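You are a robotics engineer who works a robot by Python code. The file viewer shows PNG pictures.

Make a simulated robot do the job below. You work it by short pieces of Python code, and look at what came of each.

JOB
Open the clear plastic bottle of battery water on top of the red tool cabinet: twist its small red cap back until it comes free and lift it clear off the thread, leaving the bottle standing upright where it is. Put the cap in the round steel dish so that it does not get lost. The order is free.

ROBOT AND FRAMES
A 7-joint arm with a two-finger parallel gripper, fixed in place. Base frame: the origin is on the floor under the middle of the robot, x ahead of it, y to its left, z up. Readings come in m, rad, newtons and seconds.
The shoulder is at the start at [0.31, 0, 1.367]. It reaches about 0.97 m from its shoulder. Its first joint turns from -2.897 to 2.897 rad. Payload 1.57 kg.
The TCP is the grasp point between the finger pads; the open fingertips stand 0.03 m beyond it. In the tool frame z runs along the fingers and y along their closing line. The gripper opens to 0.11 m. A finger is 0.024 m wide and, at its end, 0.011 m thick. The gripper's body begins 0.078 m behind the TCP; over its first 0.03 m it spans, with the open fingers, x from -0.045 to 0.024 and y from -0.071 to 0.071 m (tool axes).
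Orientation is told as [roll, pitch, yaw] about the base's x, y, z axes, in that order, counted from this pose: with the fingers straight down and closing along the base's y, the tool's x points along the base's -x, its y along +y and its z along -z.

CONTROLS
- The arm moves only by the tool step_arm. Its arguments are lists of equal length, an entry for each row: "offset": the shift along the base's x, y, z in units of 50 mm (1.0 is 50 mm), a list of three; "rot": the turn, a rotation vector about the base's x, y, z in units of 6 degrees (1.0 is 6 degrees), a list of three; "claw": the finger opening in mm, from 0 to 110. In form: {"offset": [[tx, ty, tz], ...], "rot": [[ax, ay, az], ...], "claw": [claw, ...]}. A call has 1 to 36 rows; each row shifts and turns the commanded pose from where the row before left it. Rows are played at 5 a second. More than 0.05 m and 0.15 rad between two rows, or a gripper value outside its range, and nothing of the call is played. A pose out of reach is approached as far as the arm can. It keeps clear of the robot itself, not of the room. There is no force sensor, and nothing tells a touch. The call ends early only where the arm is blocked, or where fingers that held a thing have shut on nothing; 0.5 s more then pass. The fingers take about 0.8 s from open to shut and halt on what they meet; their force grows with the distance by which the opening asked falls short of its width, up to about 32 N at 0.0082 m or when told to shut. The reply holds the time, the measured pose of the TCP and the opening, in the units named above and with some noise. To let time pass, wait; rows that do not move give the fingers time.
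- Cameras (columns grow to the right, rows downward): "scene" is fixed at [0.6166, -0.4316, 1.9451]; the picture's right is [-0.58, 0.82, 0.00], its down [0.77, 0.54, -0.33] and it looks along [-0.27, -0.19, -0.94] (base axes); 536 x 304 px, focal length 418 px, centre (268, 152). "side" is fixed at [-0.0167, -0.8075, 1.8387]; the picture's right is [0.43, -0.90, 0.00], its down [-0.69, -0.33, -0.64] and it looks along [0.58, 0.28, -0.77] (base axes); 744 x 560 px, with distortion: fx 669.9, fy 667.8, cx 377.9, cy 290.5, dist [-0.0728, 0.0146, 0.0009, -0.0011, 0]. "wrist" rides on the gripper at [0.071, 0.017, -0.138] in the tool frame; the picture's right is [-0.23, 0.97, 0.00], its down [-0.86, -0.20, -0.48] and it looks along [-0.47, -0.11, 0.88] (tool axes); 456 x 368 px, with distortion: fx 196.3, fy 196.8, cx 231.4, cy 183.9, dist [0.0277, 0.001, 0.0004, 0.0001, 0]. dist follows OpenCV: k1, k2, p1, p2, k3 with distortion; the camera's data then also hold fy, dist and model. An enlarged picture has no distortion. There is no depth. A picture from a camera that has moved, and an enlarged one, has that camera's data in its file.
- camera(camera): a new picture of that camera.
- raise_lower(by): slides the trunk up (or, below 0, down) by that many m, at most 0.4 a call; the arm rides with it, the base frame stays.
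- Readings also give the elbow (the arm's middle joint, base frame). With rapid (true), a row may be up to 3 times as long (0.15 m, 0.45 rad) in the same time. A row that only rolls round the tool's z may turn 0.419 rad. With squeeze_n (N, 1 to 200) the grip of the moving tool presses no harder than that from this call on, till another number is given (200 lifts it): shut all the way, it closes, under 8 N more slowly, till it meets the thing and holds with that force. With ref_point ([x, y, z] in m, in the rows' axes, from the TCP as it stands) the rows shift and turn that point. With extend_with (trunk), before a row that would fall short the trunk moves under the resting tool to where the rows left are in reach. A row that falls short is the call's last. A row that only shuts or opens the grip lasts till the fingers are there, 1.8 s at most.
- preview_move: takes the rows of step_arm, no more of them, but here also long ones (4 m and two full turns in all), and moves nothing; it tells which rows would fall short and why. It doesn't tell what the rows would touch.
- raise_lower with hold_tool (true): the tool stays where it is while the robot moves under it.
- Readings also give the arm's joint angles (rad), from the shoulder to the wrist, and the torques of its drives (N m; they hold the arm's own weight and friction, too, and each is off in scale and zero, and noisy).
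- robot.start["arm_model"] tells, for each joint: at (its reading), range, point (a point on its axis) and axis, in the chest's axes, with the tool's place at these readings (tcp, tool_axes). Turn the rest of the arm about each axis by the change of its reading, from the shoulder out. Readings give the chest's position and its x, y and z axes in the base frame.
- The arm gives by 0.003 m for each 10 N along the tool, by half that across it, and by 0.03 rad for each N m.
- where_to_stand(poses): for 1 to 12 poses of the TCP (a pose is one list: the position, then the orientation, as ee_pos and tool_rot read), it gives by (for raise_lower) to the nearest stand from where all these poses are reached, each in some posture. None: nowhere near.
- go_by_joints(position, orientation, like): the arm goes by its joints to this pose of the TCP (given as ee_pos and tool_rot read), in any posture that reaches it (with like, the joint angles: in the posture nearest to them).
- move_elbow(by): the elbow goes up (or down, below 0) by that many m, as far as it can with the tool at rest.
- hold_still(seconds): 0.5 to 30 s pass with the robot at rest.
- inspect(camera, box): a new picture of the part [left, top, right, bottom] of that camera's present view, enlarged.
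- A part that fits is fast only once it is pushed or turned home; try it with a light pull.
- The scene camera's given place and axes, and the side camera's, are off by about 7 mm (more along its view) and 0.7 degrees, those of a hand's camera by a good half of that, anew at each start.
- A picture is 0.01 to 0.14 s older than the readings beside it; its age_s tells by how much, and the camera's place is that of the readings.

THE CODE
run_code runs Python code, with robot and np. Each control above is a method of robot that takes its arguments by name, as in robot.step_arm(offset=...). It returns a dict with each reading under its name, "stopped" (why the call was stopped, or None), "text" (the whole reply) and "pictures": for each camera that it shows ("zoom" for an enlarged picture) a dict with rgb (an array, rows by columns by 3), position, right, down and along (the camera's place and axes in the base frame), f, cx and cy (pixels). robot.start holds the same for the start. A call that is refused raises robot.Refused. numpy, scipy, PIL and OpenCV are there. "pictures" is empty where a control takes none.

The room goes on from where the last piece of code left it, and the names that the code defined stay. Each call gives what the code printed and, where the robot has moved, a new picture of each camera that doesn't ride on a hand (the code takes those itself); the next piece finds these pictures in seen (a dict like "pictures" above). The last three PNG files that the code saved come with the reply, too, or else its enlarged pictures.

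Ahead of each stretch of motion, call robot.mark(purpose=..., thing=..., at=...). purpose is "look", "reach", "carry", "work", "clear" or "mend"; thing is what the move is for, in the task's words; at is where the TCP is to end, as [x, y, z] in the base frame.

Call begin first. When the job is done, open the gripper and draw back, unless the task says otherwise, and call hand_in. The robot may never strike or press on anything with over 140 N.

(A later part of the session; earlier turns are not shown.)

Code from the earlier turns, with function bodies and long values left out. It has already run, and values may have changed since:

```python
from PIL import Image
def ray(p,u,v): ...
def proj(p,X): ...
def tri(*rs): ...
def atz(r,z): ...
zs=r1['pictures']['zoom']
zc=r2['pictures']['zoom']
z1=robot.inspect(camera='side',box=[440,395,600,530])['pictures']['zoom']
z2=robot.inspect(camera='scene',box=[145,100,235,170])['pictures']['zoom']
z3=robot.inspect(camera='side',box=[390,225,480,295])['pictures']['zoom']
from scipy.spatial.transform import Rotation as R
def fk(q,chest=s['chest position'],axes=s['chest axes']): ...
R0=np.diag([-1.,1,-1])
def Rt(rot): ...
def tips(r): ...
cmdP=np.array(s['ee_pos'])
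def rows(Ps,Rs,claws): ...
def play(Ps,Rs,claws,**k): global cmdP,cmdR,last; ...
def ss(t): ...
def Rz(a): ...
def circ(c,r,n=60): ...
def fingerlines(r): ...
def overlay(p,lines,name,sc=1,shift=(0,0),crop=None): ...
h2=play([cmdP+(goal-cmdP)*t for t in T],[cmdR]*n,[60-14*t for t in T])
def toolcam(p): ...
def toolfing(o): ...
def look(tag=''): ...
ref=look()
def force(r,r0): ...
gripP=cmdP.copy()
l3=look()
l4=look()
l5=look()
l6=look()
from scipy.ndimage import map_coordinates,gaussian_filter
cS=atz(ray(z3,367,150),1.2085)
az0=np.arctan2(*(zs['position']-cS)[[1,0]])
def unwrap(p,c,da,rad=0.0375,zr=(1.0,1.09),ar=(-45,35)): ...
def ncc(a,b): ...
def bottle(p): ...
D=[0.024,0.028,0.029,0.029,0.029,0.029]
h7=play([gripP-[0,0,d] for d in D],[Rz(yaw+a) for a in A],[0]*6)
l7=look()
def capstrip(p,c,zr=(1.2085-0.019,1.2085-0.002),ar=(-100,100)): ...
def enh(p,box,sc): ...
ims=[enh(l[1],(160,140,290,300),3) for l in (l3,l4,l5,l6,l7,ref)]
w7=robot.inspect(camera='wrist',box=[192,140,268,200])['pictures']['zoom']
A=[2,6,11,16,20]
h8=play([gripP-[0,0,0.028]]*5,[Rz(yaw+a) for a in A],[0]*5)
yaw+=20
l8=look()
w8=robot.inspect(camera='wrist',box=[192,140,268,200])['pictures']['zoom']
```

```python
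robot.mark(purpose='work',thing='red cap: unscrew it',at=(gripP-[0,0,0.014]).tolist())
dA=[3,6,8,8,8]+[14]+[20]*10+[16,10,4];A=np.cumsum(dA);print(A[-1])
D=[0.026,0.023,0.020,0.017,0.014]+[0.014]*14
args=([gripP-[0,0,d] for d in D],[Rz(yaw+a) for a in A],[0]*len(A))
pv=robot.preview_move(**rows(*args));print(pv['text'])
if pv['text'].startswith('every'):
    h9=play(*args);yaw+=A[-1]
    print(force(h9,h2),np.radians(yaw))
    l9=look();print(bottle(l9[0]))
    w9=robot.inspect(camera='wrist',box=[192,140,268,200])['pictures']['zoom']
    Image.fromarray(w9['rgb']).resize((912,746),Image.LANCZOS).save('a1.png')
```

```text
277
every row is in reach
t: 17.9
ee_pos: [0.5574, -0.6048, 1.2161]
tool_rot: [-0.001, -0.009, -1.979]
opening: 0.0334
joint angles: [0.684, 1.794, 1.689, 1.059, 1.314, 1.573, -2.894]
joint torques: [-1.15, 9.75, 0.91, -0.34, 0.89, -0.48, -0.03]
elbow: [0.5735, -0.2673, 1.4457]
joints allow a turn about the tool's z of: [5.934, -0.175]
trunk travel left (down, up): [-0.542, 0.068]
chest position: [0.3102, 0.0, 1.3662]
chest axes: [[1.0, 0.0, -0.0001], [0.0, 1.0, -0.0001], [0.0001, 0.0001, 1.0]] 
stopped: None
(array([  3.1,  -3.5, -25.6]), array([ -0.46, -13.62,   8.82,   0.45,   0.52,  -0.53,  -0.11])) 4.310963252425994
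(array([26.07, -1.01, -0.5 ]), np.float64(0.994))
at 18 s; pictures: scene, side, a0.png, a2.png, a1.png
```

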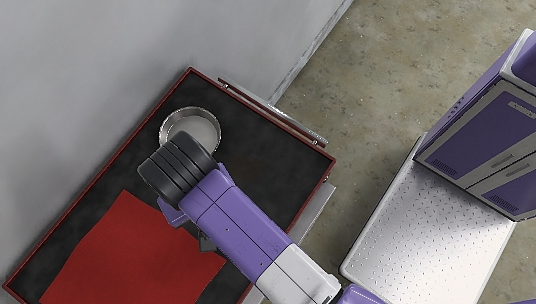

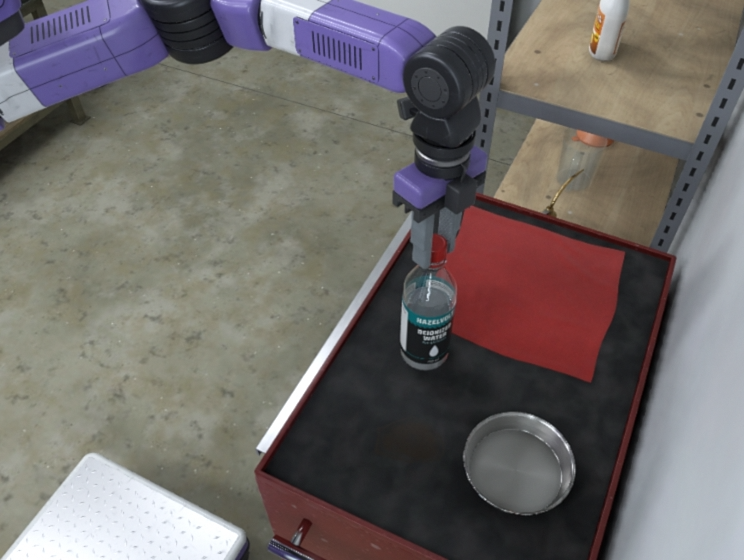

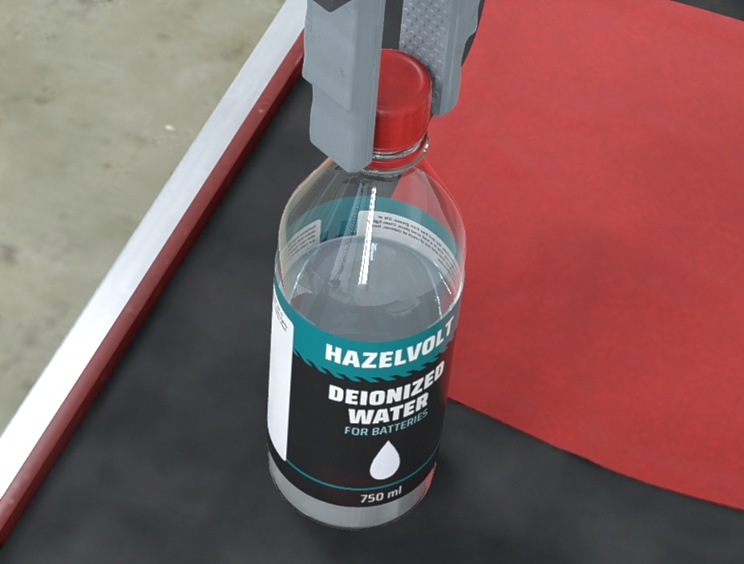

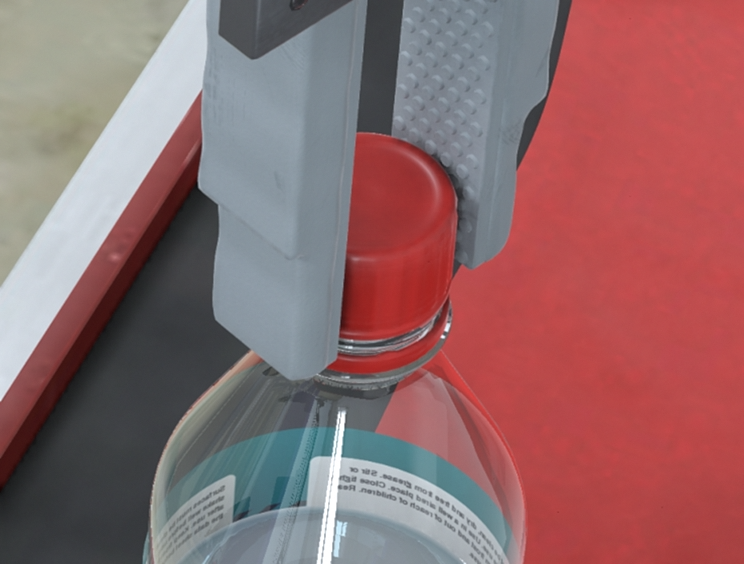

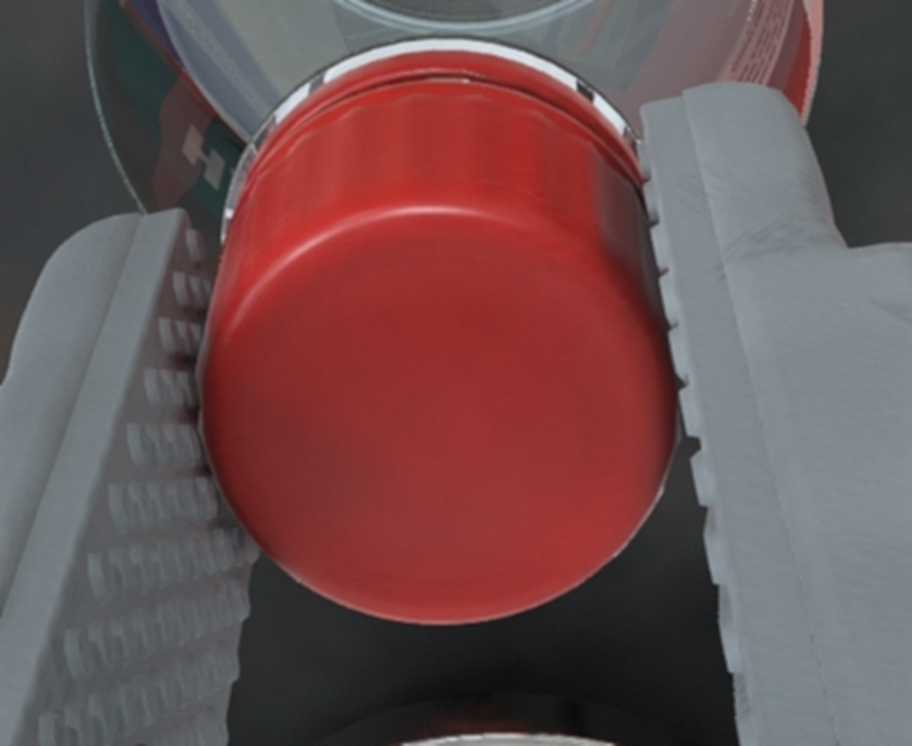

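```python
robot.mark(purpose='work',thing='red cap: light pull to see whether it is free',at=(gripP+[0,0,0.003]).tolist())
D=[0.009,0.004,0.0,-0.003]
h10=play([gripP-[0,0,d] for d in D],[Rz(yaw)]*4,[0]*4)
print(force(h10,h2))
l10=look();print(bottle(l10[0]))
```

```text
t: 19.1
ee_pos: [0.559, -0.6061, 1.2214]
tool_rot: [0.001, 0.003, -1.975]
opening: 0.0334
joint angles: [0.688, 1.805, 1.691, 1.051, 1.311, 1.585, -2.894]
joint torques: [-1.07, 23.41, -7.54, -2.93, 0.48, 0.17, 0.08]
elbow: [0.5747, -0.2668, 1.4518]
joints allow a turn about the tool's z of: [5.76, -0.175]
trunk travel left (down, up): [-0.542, 0.068]
chest position: [0.3111, -0.0014, 1.3664]
chest axes: [[1.0, 0.0, -0.0005], [0.0, 1.0, 0.0009], [0.0005, -0.0009, 1.0]] 
stopped: None
(array([ 2.4, -2.6, -0.6]), array([-0.38,  0.04,  0.37, -2.14,  0.11,  0.12,  0.  ]))
(array([25.99, -0.39, -0.44]), np.float64(0.993))
at 19 s; pictures: scene, side, a0.png, a1.png, a2.png
```

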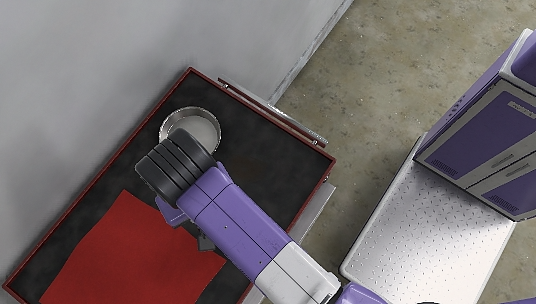

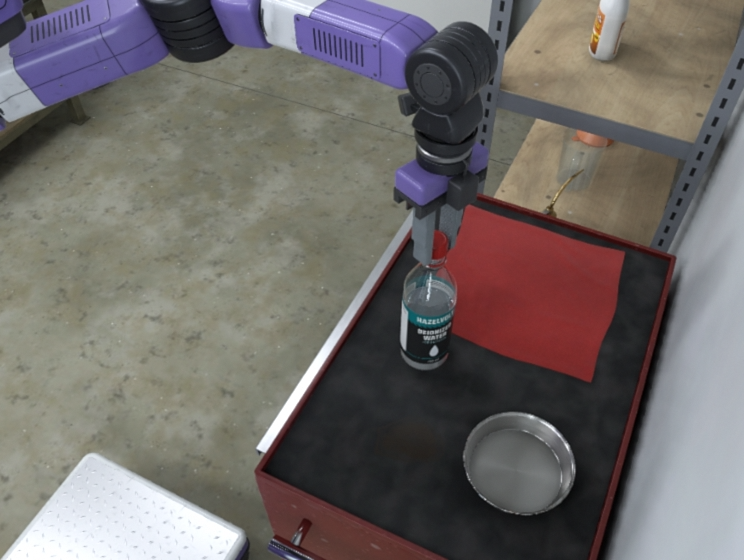

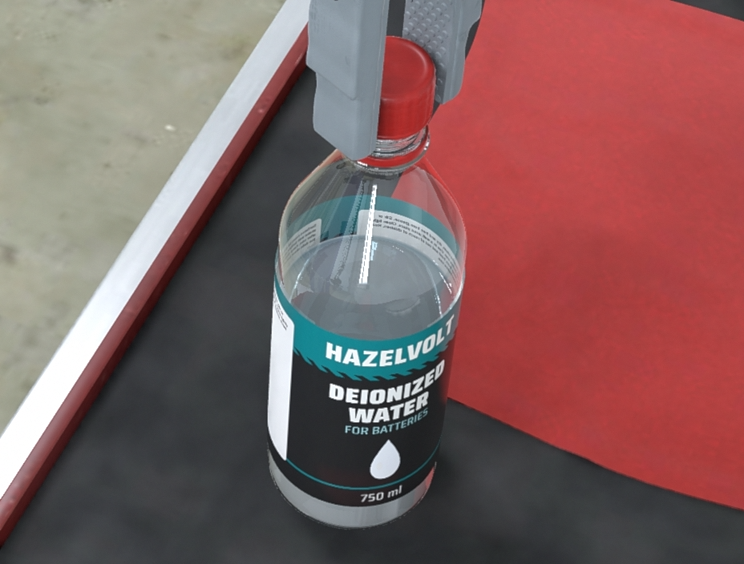

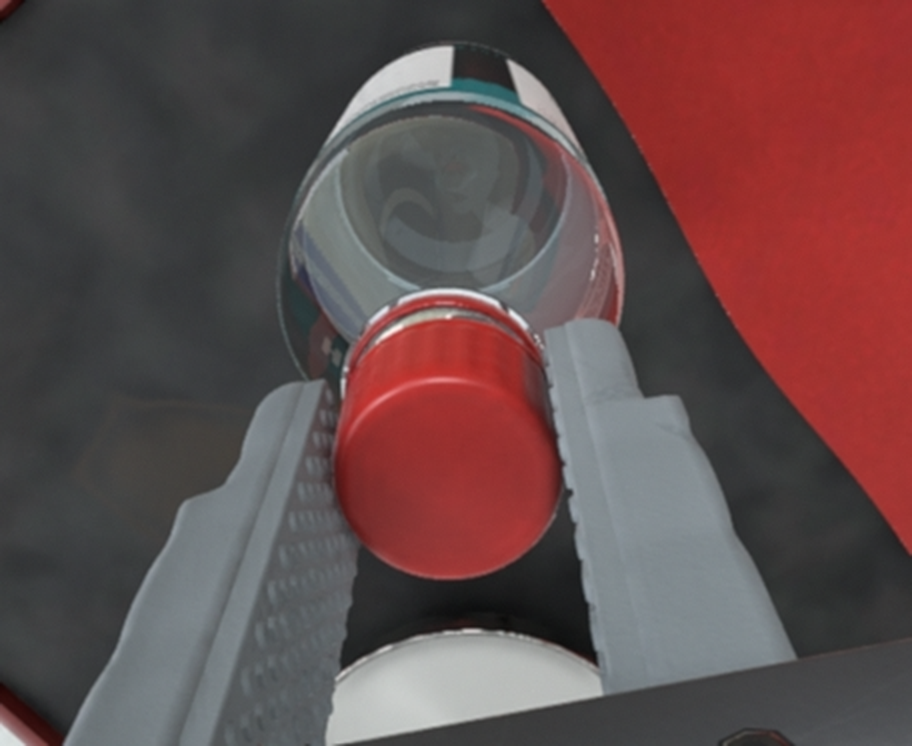

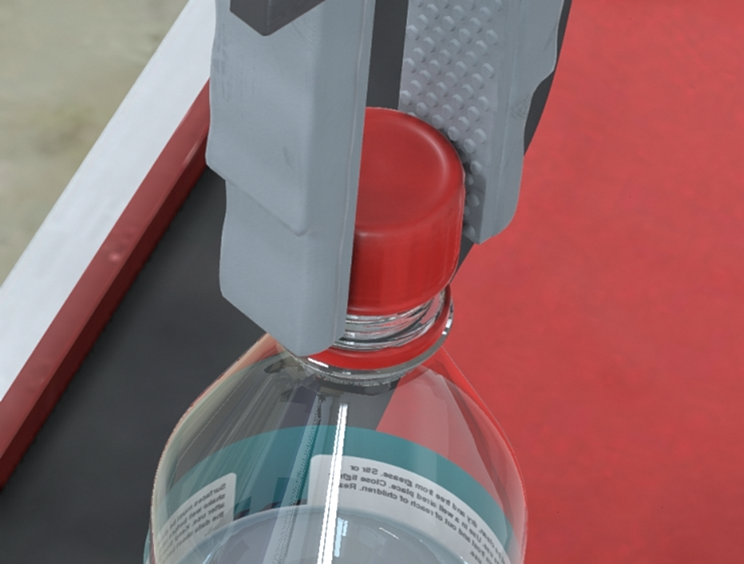

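```python
# bottle's turn from the front and the back of the label together
def ub(p,c,da,rad): return unwrap(p,c,da,rad,zr=(1.075,1.10),ar=(150,205))
for rad in (0.0375,0.039):
    F0=unwrap(zs,cS,0,rad)
    for l in (l4,l10):
        As=np.arange(10,40,0.1)
        print(rad,'front',As[np.argmax([ncc(F0,unwrap(l[0],cS,a,rad)) for a in As])].round(1))
def onc(p,u,v,rad=0.0385,far=True):
    o,d=ray(p,u,v);o=o[:2]-cS[:2];d=d[:2];a=d@d;b=o@d;c=o@o-rad**2
    t=(-b+(1 if far else -1)*np.sqrt(b*b-a*c))/a;X=o+t*d;return np.degrees(np.arctan2(X[1],X[0]))
print('back',onc(z3,395,480),onc(l3[2],393,490),onc(l4[2],340,480),onc(l10[2],312,480))
print('back2',onc(z3,309,460),onc(l3[2],315,475),onc(l4[2],255,485),onc(l10[2],235,495))
capT=np.array([0.5582,-0.6058,1.2037])
ks=(np.array([367,150])-proj(z3,capT)[0])/z3['f'];kc=(np.array([239,101])-proj(zc,capT)[0])/zc['f'];print(ks,kc)
rs=ray(z1,*(np.array([351,310])-ks*z1['f']));rc=ray(z2,*(np.array([277,170])-kc*z2['f']))
dish2,e=tri(rs,rc);print('floor',dish2,e)
print('rim',tri(ray(z1,*(np.array([367,281])-ks*z1['f'])),ray(z2,*(np.array([267,153])-kc*z2['f']))))
wf=robot.camera(camera='wrist')['pictures']['wrist']
overlay(wf,[circ(dish2+[0,0,0.027],0.077)],'a0.png',2)
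Image.fromarray(np.hstack([zs['rgb'][:,230:510],l10[0]['rgb'][:,230:510],(np.abs(zs['rgb'].astype(int)-l10[0]['rgb'])[:,230:510]*3).clip(0,255).astype(np.uint8)])).save('a1.png')
```

```text
0.0375 front 19.8
0.0375 front 26.5
0.039 front 18.9
0.039 front 25.3
back 2.573753733582364 2.318617662628925 19.385181254638937 28.190535072917214
back2 26.825329228083156 27.37643730302343 46.8798591480104 53.85023845627617
[ 0.00718454 -0.00822346] [ 0.00093821 -0.00468777]
floor [ 0.42094763 -0.80272581  0.96830935] [0.001080566446942504, 0.0010805664469426676]
rim (array([ 0.42096883, -0.80450424,  0.99241167]), [0.0011659982158609837, 0.001165998215860761])
at 19 s; pictures: a0.png, a1.png
```

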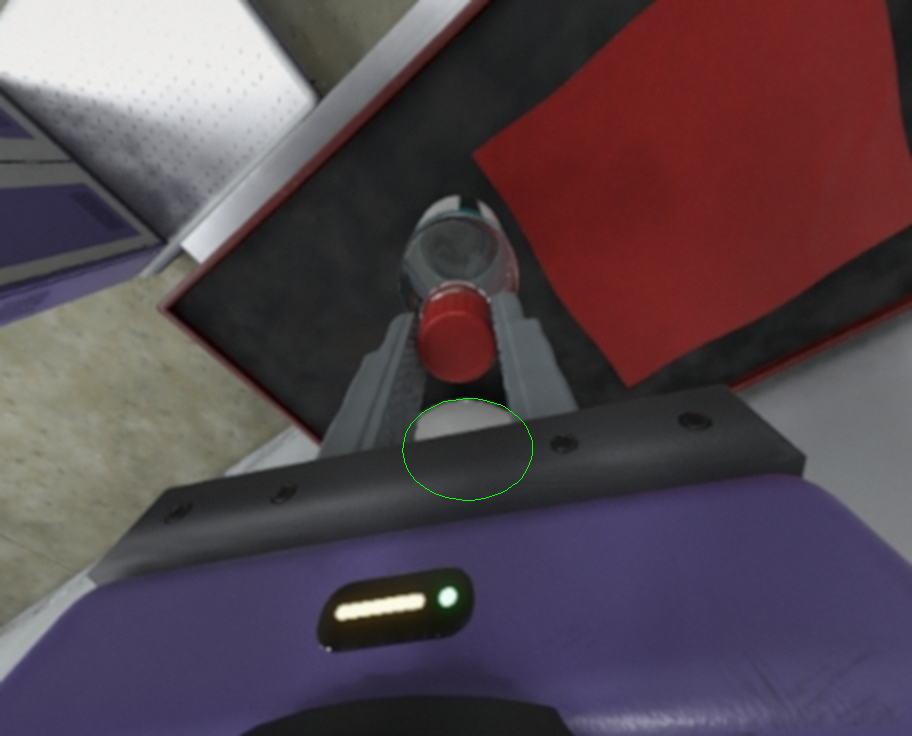

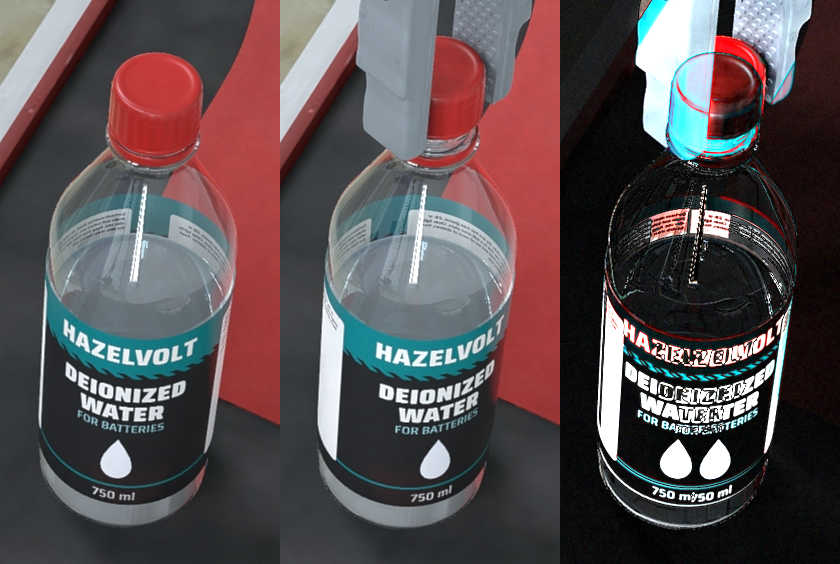

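```python
taz=-77.;tdir=np.array([np.cos(np.radians(taz)),np.sin(np.radians(taz)),0]);tilt=32.
def Rtilt(t): return R.from_rotvec(np.cross([0,0,-1],tdir)*np.radians(t))
Rf=Rtilt(tilt)*Rz(taz+180);zt=Rf.apply([0,0,-1])
capxy=dish2-0.015*tdir
placeP=capxy-0.019*zt;placeP[2]=dish2[2]+0.029*np.cos(np.radians(tilt))+0.017*np.sin(np.radians(tilt))+0.001
hoverP=placeP+[0,0,0.022];print(placeP)
P0=cmdP.copy()
Ps=[P0+[0,0,d] for d in (0.003,0.009,0.018,0.028)];Rs=[Rz(yaw)]*4
n=25
for i in range(1,n+1):
    t=i/n
    u=ss(min(1,t/0.85));w=ss(np.clip((t-0.3)/0.7,0,1));up=0.028+0.017*np.sin(min(1,t/0.14)*np.pi/2)
    P=P0+(hoverP-P0)*u;P[2]=(P0[2]+up)*(1-w)+hoverP[2]*w
    a=0.75*ss(t)+0.25*t
    Ps.append(P);Rs.append(Rtilt(tilt*ss(min(1,t/0.8)))*Rz(yaw+(taz+180-yaw)*a))
rw=rows(Ps,Rs,[0]*len(Ps))
print(np.linalg.norm(rw['offset'],axis=1).max(),np.radians(np.linalg.norm(rw['rot'],axis=1).max()*6))
print(robot.preview_move(**rows(Ps+[placeP-[0,0,0.008]],Rs+[Rf],[0]*(len(Ps)+1)))['text'])
pts=np.array([[x,y,z] for x in(-.045,.03) for y in(-.075,.075) for z in(-.078,-.13)]+[[.11,y,z] for y in(-.01,.05) for z in(-.12,-.17)]+[[x,y,.03] for x in(-.017,.017) for y in(-.028,0,.028)]+[[.065*np.cos(a),.065*np.sin(a),z] for a in np.arange(0,6.28,.5) for z in(-.2,-.243,-.29)])
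def clr(X):
    r=np.hypot(X[:,0]-capT[0],X[:,1]-capT[1])
    d1=np.hypot(np.maximum(r-0.019,0),np.maximum(X[:,2]-1.202,0));d2=np.hypot(np.maximum(r-0.04,0),np.maximum(X[:,2]-1.15,0))
    return np.minimum(d1,d2).min()
print([round(float(clr(P+(Q.as_matrix()@R0@pts.T).T)),3) for P,Q in zip(Ps,Rs)])
print('min y',min((P+(Q.as_matrix()@R0@pts.T).T)[:,1].min() for P,Q in zip(Ps,Rs)))
print([round(float(np.linalg.norm(P-0.243*Q.apply([0,0,-1])-[0.31,0,1.367])),3) for P,Q in zip(Ps,Rs)])
```

```text
[ 0.41530845 -0.77829985  1.00291138]
0.47836552379731717 0.14362387532565765
every row is in reach
[0.0, 0.0, 0.005, 0.015, 0.022, 0.028, 0.031, 0.031, 0.031, 0.032, 0.035, 0.042, 0.05, 0.061, 0.074, 0.079, 0.07, 0.063, 0.064, 0.072, 0.073, 0.078, 0.084, 0.08, 0.076, 0.072, 0.07, 0.068, 0.067]
min y -0.819811044838584
[0.665, 0.665, 0.667, 0.669, 0.67, 0.67, 0.669, 0.668, 0.666, 0.664, 0.662, 0.659, 0.657, 0.654, 0.65, 0.648, 0.646, 0.645, 0.645, 0.647, 0.649, 0.653, 0.657, 0.662, 0.665, 0.668, 0.67, 0.671, 0.671]
at 19 s; pictures: scene, side
```

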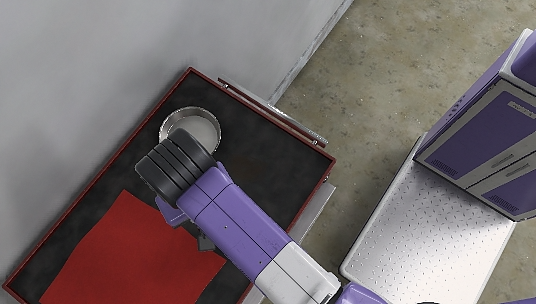

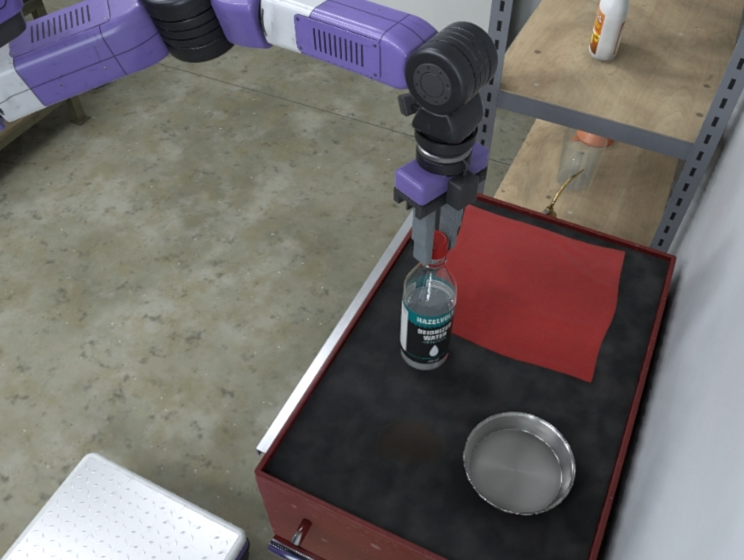

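```python
robot.mark(purpose='carry',thing='red cap to the round steel dish',at=placeP.tolist())
h11=play(Ps[:4],Rs[:4],[0]*4)
a=robot.inspect(camera='side',box=[360,220,500,380])['pictures']['zoom']
q=ncc(unwrap(l10[0],cS,26),unwrap(a,cS,26));F=force(h11,h10)[0];print(q,F)
if q>0.9:
    h12=play(Ps[4:],Rs[4:],[0]*(len(Ps)-4))
    d12=robot.inspect(camera='side',box=[440,395,600,530])['pictures']['zoom'];Image.fromarray(d12['rgb']).save('a0.png')
    w12=robot.inspect(camera='wrist',box=[110,70,350,260])['pictures']['zoom'];Image.fromarray(w12['rgb']).resize((912,746),Image.LANCZOS).save('a1.png')
    c12=robot.inspect(camera='scene',box=[145,100,235,170])['pictures']['zoom'];Image.fromarray(c12['rgb']).save('a2.png')
else:
    look()
```

```text
t: 20.5
ee_pos: [0.558, -0.6057, 1.2495]
tool_rot: [0.001, 0.003, -1.975]
opening: 0.0334
joint angles: [0.696, 1.841, 1.674, 1.025, 1.29, 1.625, -2.88]
joint torques: [-0.87, 22.87, -7.24, -2.91, 0.44, 0.11, 0.02]
elbow: [0.5676, -0.2689, 1.464]
joints allow a turn about the tool's z of: [5.76, -0.175]
trunk travel left (down, up): [-0.542, 0.068]
chest position: [0.3112, -0.0014, 1.3665]
chest axes: [[1.0, 0.0, -0.0006], [0.0, 1.0, 0.0009], [0.0006, -0.0009, 1.0]] 
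stopped: None
0.9680242805584206 [-0.1 -0.4 -1. ]
t: 25.8
ee_pos: [0.4139, -0.7759, 1.0259]
tool_rot: [0.0, 0.559, 1.798]
opening: 0.0334
joint angles: [0.998, 1.515, 1.908, 1.016, 1.888, 0.846, -0.89]
joint torques: [-1.36, 24.7, -7.72, -1.55, 0.74, -0.42, 0.06]
elbow: [0.4851, -0.339, 1.3337]
joints allow a turn about the tool's z of: [3.84, -2.269]
trunk travel left (down, up): [-0.542, 0.068]
chest position: [0.311, -0.0017, 1.366]
chest axes: [[1.0, 0.0, -0.0004], [0.0, 1.0, 0.0011], [0.0004, -0.0011, 1.0]] 
stopped: None
at 26 s; pictures: scene, side, a0.png, a1.png, a2.png
```

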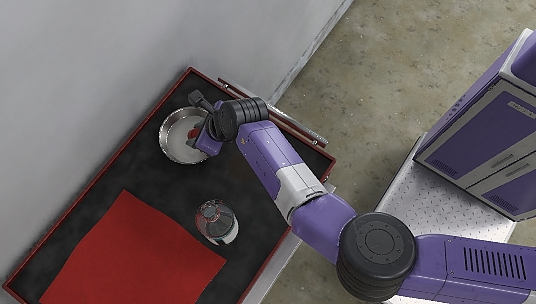

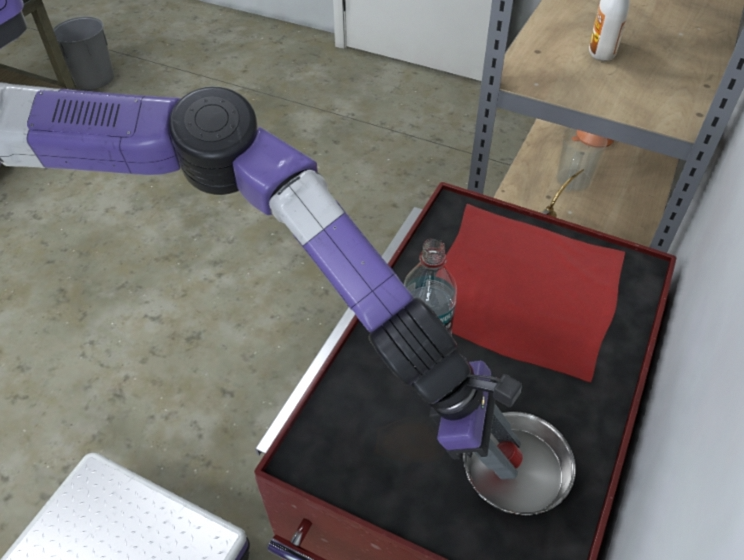

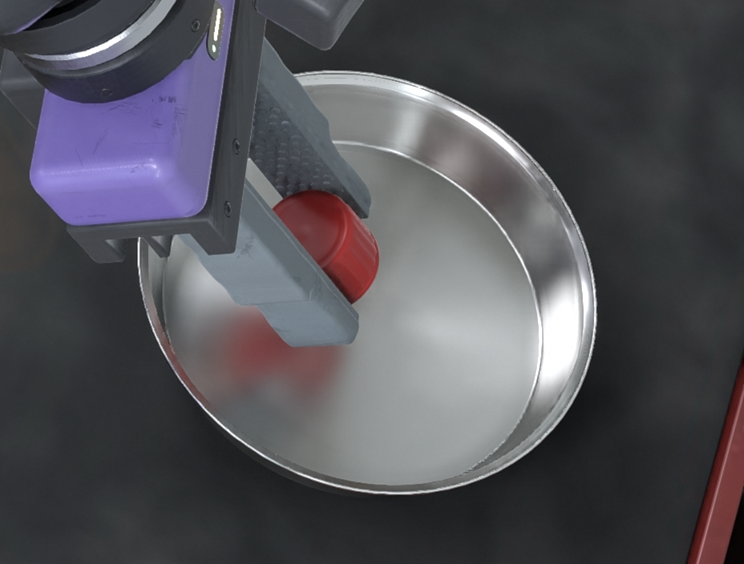

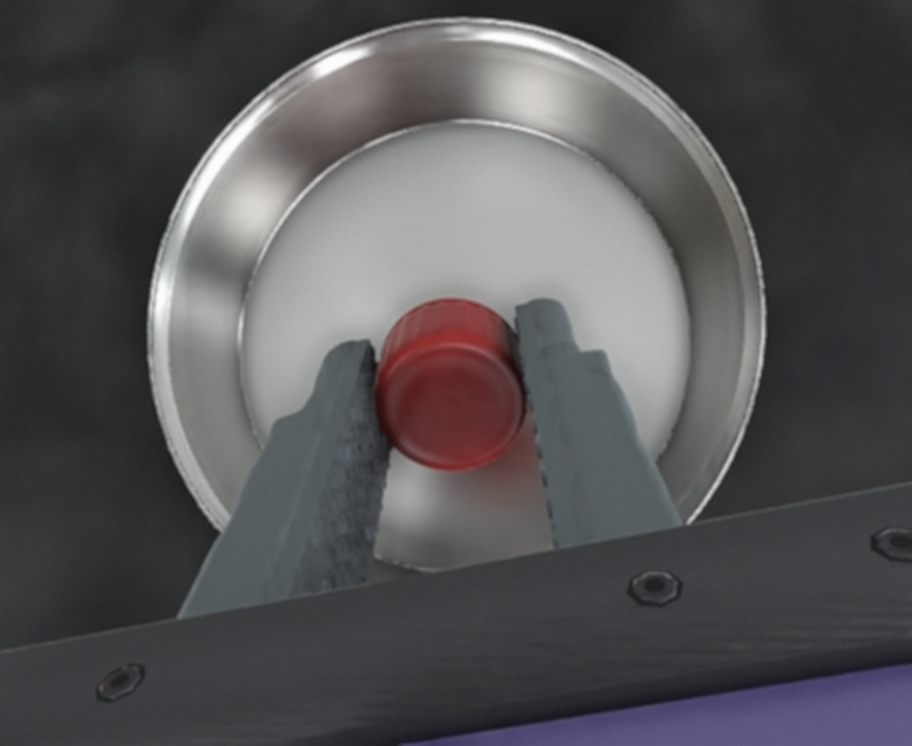

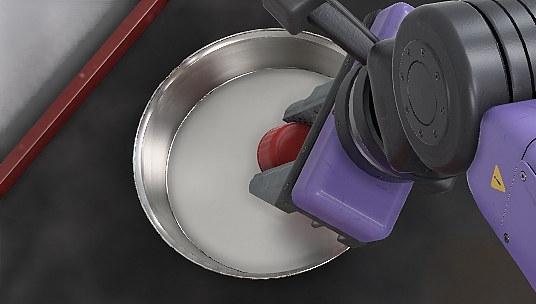

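```python
from scipy.optimize import least_squares
M=Rt(h12['tool_rot']);P=np.array(h12['ee_pos']);top=P+M@[0,0,0.009]
wc=toolcam(w12);wc['position']=P+M@wc['position']
for k in('right','down','along'): wc[k]=M@wc[k]
print('cap top pred',proj(d12,top),proj(wc,top)*2,proj(c12,top))
shw=np.array([452,407])/2-proj(wc,top)[0];shs=np.array([310,229])-proj(d12,top)[0];print(shw,shs,ks*d12['f'])
wp=np.array([[241,335],[466,120],[692,350],[430,572],[305,190],[620,178],[665,455]])/2-shw
sp=np.array([[164,298],[330,142],[542,335],[375,485],[490,210],[470,468]])-shs
def res(x):
    return [np.linalg.norm(atz(ray(c,*u),x[2])[:2]-x[:2])-x[3] for c,U in((wc,wp),(d12,sp)) for u in U]
f=least_squares(res,[0.42,-0.8,0.968,0.063]);print(f.x,np.round(f.fun*1000,1))
low=min((P+M@[x,0,0.029])[2] for x in(-.017,.017));print('gap',low-f.x[2])
def tc(z): return P+(M@circ([0,0,z],0.0168).T).T
overlay(d12,[tc(0.009),tc(0.029)]+fingerlines(h12),'a0.png',3,shift=shs,crop=(220,150,420,380))
```

```text
cap top pred [[287.43073666 253.68189286]] [[459.60766884 414.07128508]] [[299.89897234 159.78893739]]
[-3.80383442 -3.53564254] [ 22.56926334 -24.68189286] [ 19.50459691 -22.32505677]
[ 0.41870123 -0.80170151  0.97357386  0.06295671] [ 1.1  0.8 -0.5  0.6  1.4 -0.   0.   1.2 -2.3 -0.7 -1.4 -1.   0.7]
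gap 0.018724593596983086
at 26 s; pictures: a0.png
```

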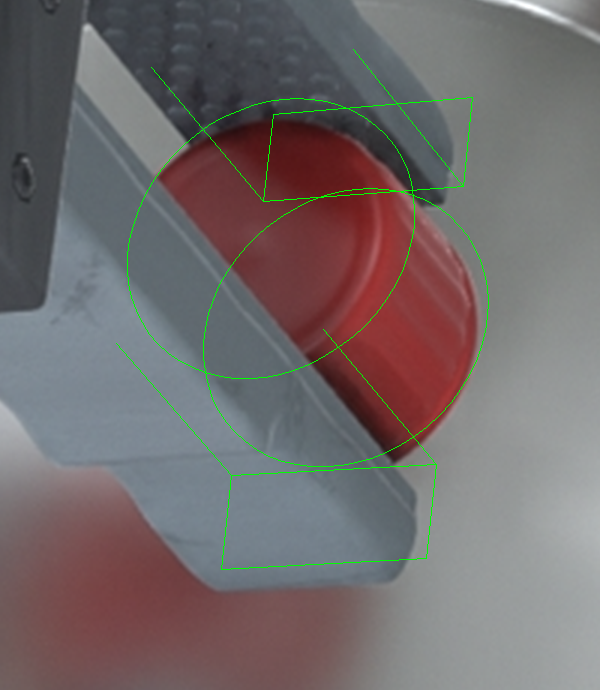

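```python
sp=sp+shs-np.array([16.5,-19.5]);f=least_squares(res,[0.42,-0.8,0.968,0.063]);print(f.x,'gap',low-f.x[2])
goal=cmdP+[0.001,-0.003,-0.019]
robot.mark(purpose='carry',thing='red cap to the round steel dish',at=goal.tolist())
T=[0.15,0.45,0.72,0.9,1.0]
h13=play([cmdP+(goal-cmdP)*t for t in T],[Rf]*5,[0]*5)
print(force(h13,h12))
d13=robot.inspect(camera='side',box=[440,395,600,530])['pictures']['zoom'];Image.fromarray(d13['rgb']).save('a0.png')
w13=robot.inspect(camera='wrist',box=[110,70,350,260])['pictures']['zoom'];Image.fromarray(w13['rgb']).resize((912,746),Image.LANCZOS).save('a1.png')
```

```text
[ 0.41925465 -0.8020395   0.97565567  0.06270296] gap 0.01664278272341424
t: 27.1
ee_pos: [0.4158, -0.778, 1.0066]
tool_rot: [0.0, 0.559, 1.798]
opening: 0.0334
joint angles: [1.019, 1.482, 1.911, 0.965, 1.892, 0.822, -0.871]
joint torques: [-1.07, 24.39, -7.34, -2.01, 0.77, -0.47, 0.01]
elbow: [0.4765, -0.3381, 1.3189]
joints allow a turn about the tool's z of: [3.84, -2.269]
trunk travel left (down, up): [-0.542, 0.068]
chest position: [0.311, -0.0017, 1.366]
chest axes: [[1.0, 0.0, -0.0004], [0.0, 1.0, 0.0011], [0.0004, -0.0011, 1.0]] 
stopped: None
(array([ 0.2, -2.4, -1.7]), array([ 0.29, -0.31,  0.38, -0.46,  0.03, -0.05, -0.05]))
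at 27 s; pictures: scene, side, a0.png, a1.png
```

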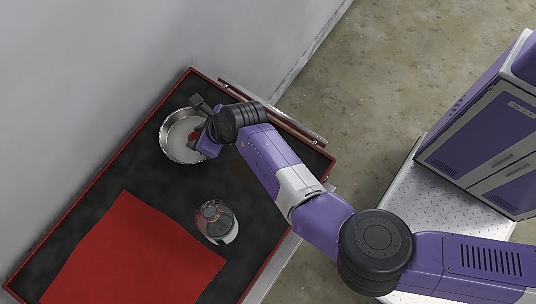

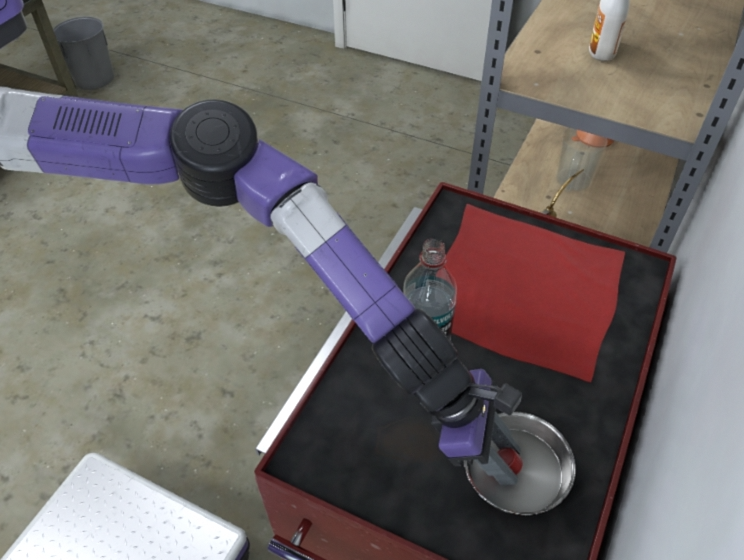

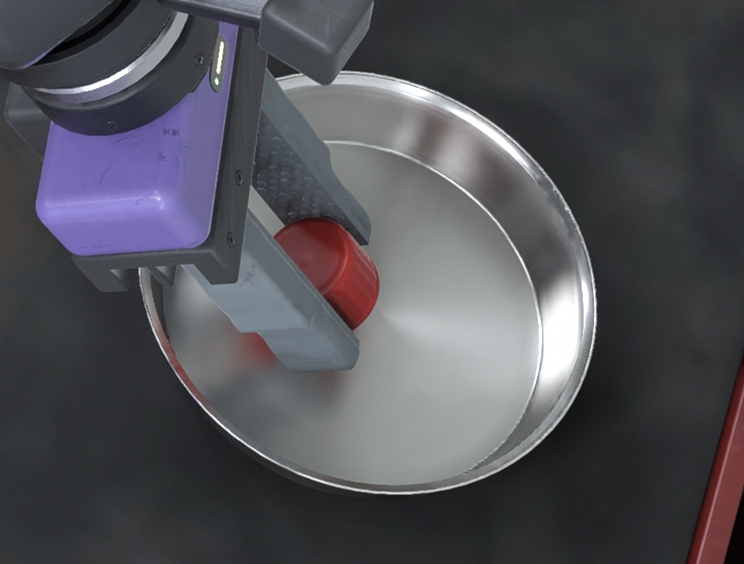

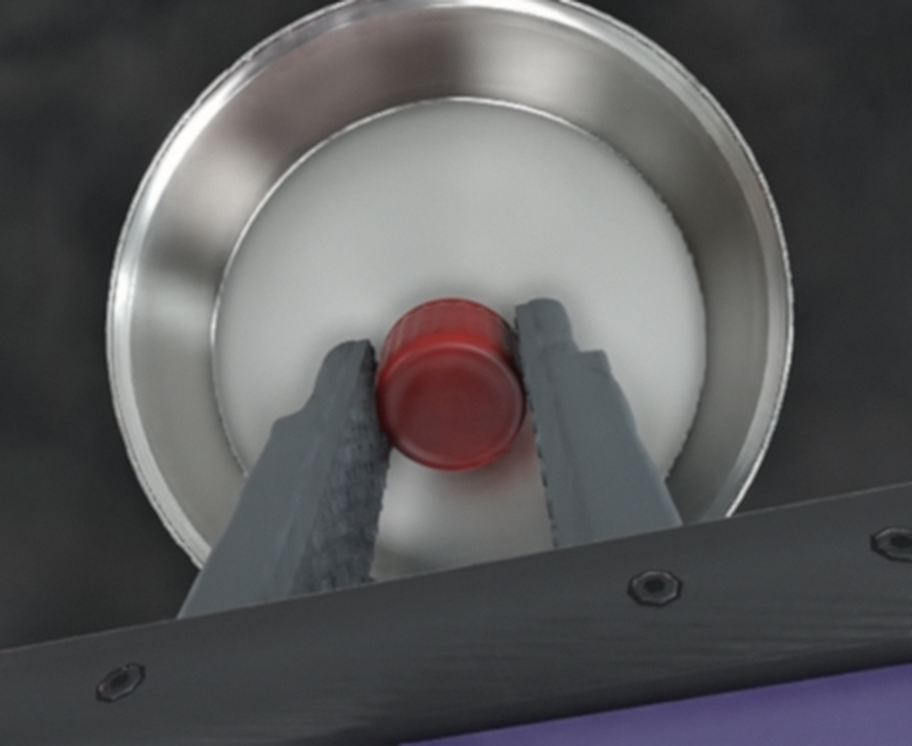

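```python
goal=cmdP+[0,0,-0.005]
robot.mark(purpose='carry',thing='red cap to the round steel dish',at=goal.tolist())
h14=play([cmdP+(goal-cmdP)*t for t in (0.55,1.0)],[Rf]*2,[0]*2)
print(force(h14,h13),force(h14,h12))
d14=robot.inspect(camera='side',box=[440,395,600,530])['pictures']['zoom'];Image.fromarray(d14['rgb']).save('a0.png')
w14=robot.inspect(camera='wrist',box=[110,70,350,260])['pictures']['zoom'];Image.fromarray(w14['rgb']).resize((912,746),Image.LANCZOS).save('a1.png')
```

```text
t: 27.8
ee_pos: [0.4158, -0.7782, 1.0062]
tool_rot: [0.0, 0.561, 1.8]
opening: 0.0334
joint angles: [1.021, 1.478, 1.911, 0.96, 1.894, 0.82, -0.869]
joint torques: [-0.63, 18.59, -4.9, -1.67, 0.38, -0.21, 0.05]
elbow: [0.4783, -0.3461, 1.3173]
joints allow a turn about the tool's z of: [3.84, -2.269]
trunk travel left (down, up): [-0.542, 0.068]
chest position: [0.3108, -0.001, 1.3662]
chest axes: [[1.0, 0.0, -0.0003], [0.0, 1.0, 0.0006], [0.0003, -0.0006, 1.0]] 
stopped: None
(array([-0. , -3.5, -9.6]), array([ 0.44, -5.8 ,  2.44,  0.34, -0.39,  0.26,  0.04])) (array([  0.2,  -6. , -11.3]), array([ 0.73, -6.11,  2.82, -0.12, -0.36,  0.21, -0.01]))
at 28 s; pictures: scene, side, a0.png, a1.png
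```

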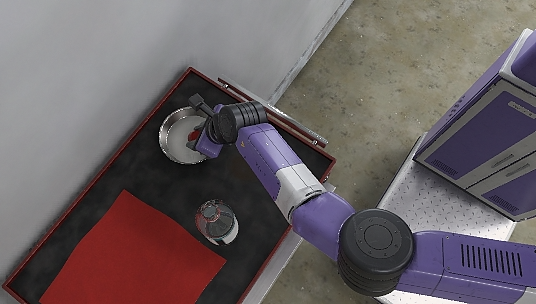

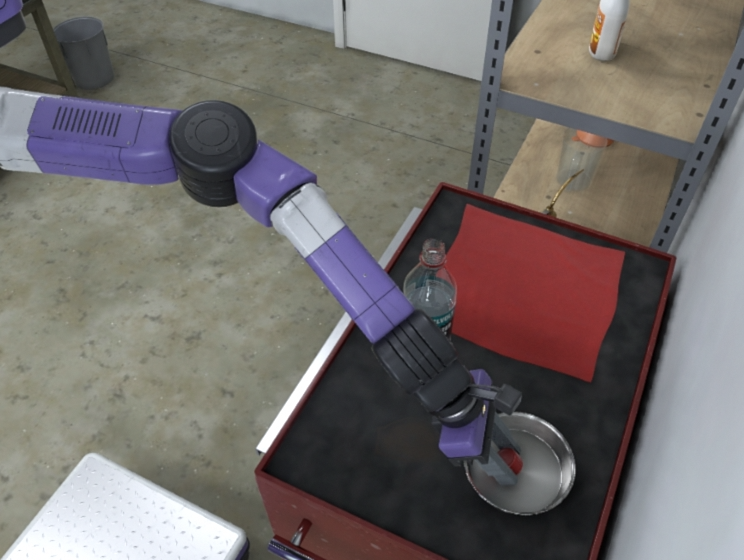

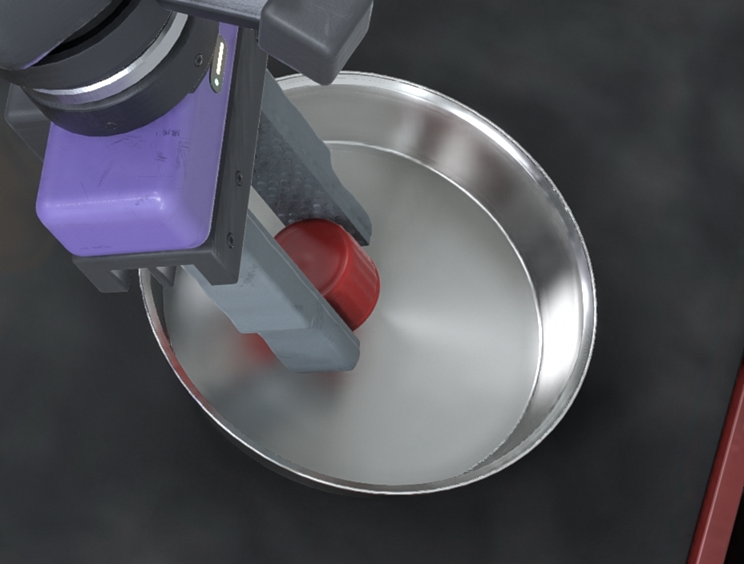

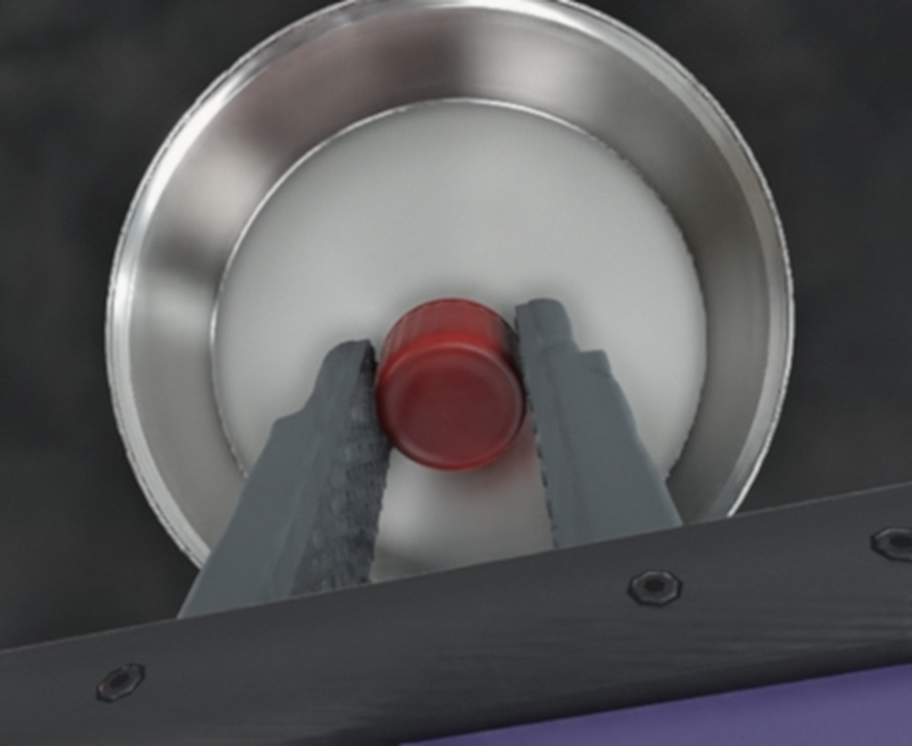

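```python
b=cmdP+[0,0,0.0045];end=b+[-0.05,0.04,0.18]
Ps=[b]*4;cl=[0,42,50,52]
n=9
for i in range(1,n+1):
    t=ss(i/n);Ps.append(b+(end-b)*np.array([t**2,t**2,t]));cl.append(52+38*t)
Rs=[Rf]*len(Ps)
pv=robot.preview_move(**rows(Ps,Rs,cl));print(pv['text'])
if pv['text'].startswith('every'):
    robot.mark(purpose='clear',thing='red cap in the round steel dish',at=end.tolist())
    h15=play(Ps,Rs,cl)
    Image.fromarray(robot.inspect(camera='side',box=[440,395,600,530])['pictures']['zoom']['rgb']).save('a0.png')
    e1=robot.inspect(camera='side',box=[360,220,500,380])['pictures']['zoom'];Image.fromarray(e1['rgb']).save('a1.png')
    Image.fromarray(robot.inspect(camera='scene',box=[130,100,280,255])['pictures']['zoom']['rgb']).save('a2.png')
```

```text
every row is in reach
t: 31.3
ee_pos: [0.3658, -0.7392, 1.1881]
tool_rot: [0.006, 0.556, 1.8]
opening: 0.0884
joint angles: [0.922, 1.789, 1.799, 1.332, 1.775, 1.068, -1.023]
joint torques: [-0.56, 21.59, -8.79, -3.26, 0.82, -0.3, 0.04]
elbow: [0.507, -0.3217, 1.4419]
joints allow a turn about the tool's z of: [4.014, -2.443]
trunk travel left (down, up): [-0.542, 0.068]
chest position: [0.311, -0.0016, 1.3665]
chest axes: [[1.0, 0.0, -0.0004], [0.0, 1.0, 0.001], [0.0004, -0.001, 1.0]] 
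stopped: None
at 31 s; pictures: scene, side, a0.png, a1.png, a2.png
```

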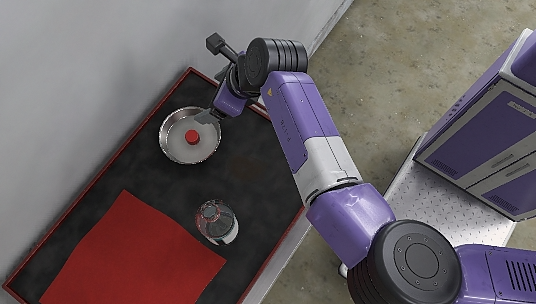

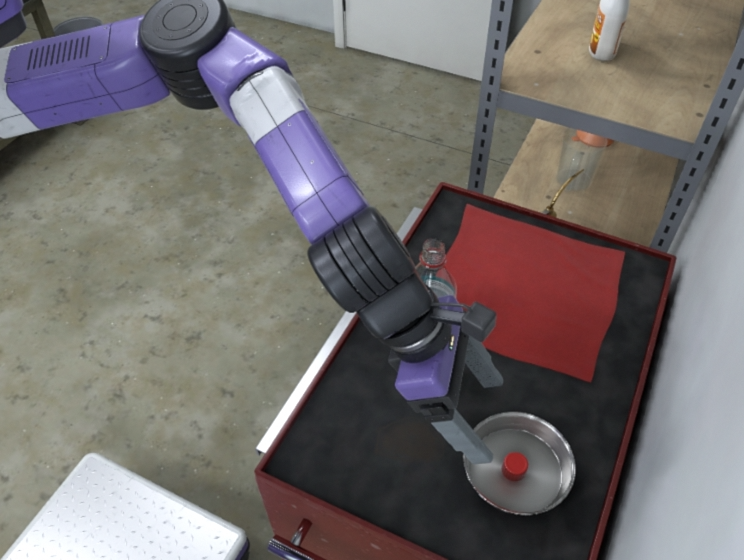

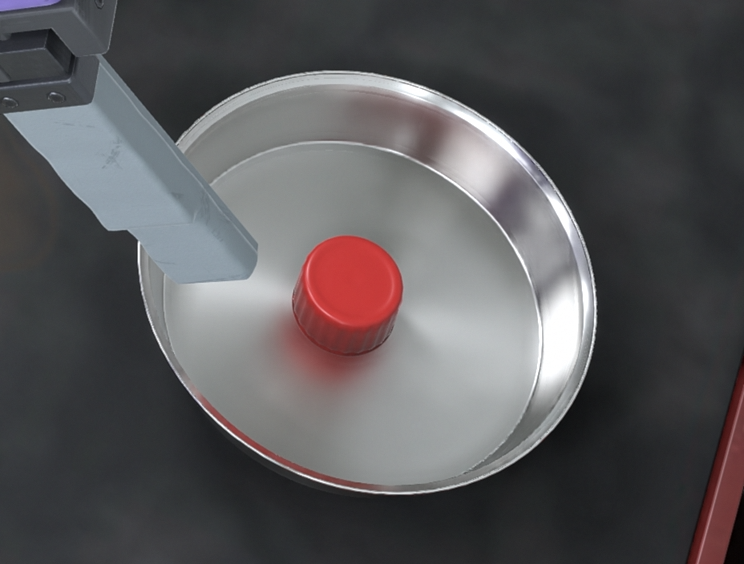

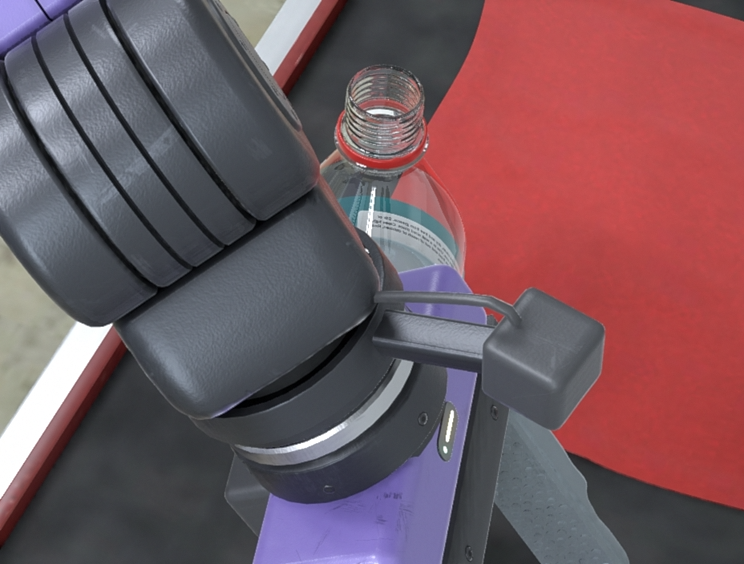

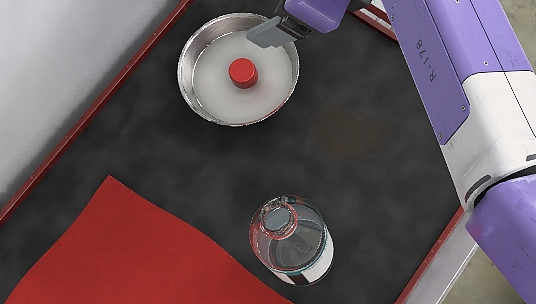

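Request:
hand_in()

```text
Handed in.
```

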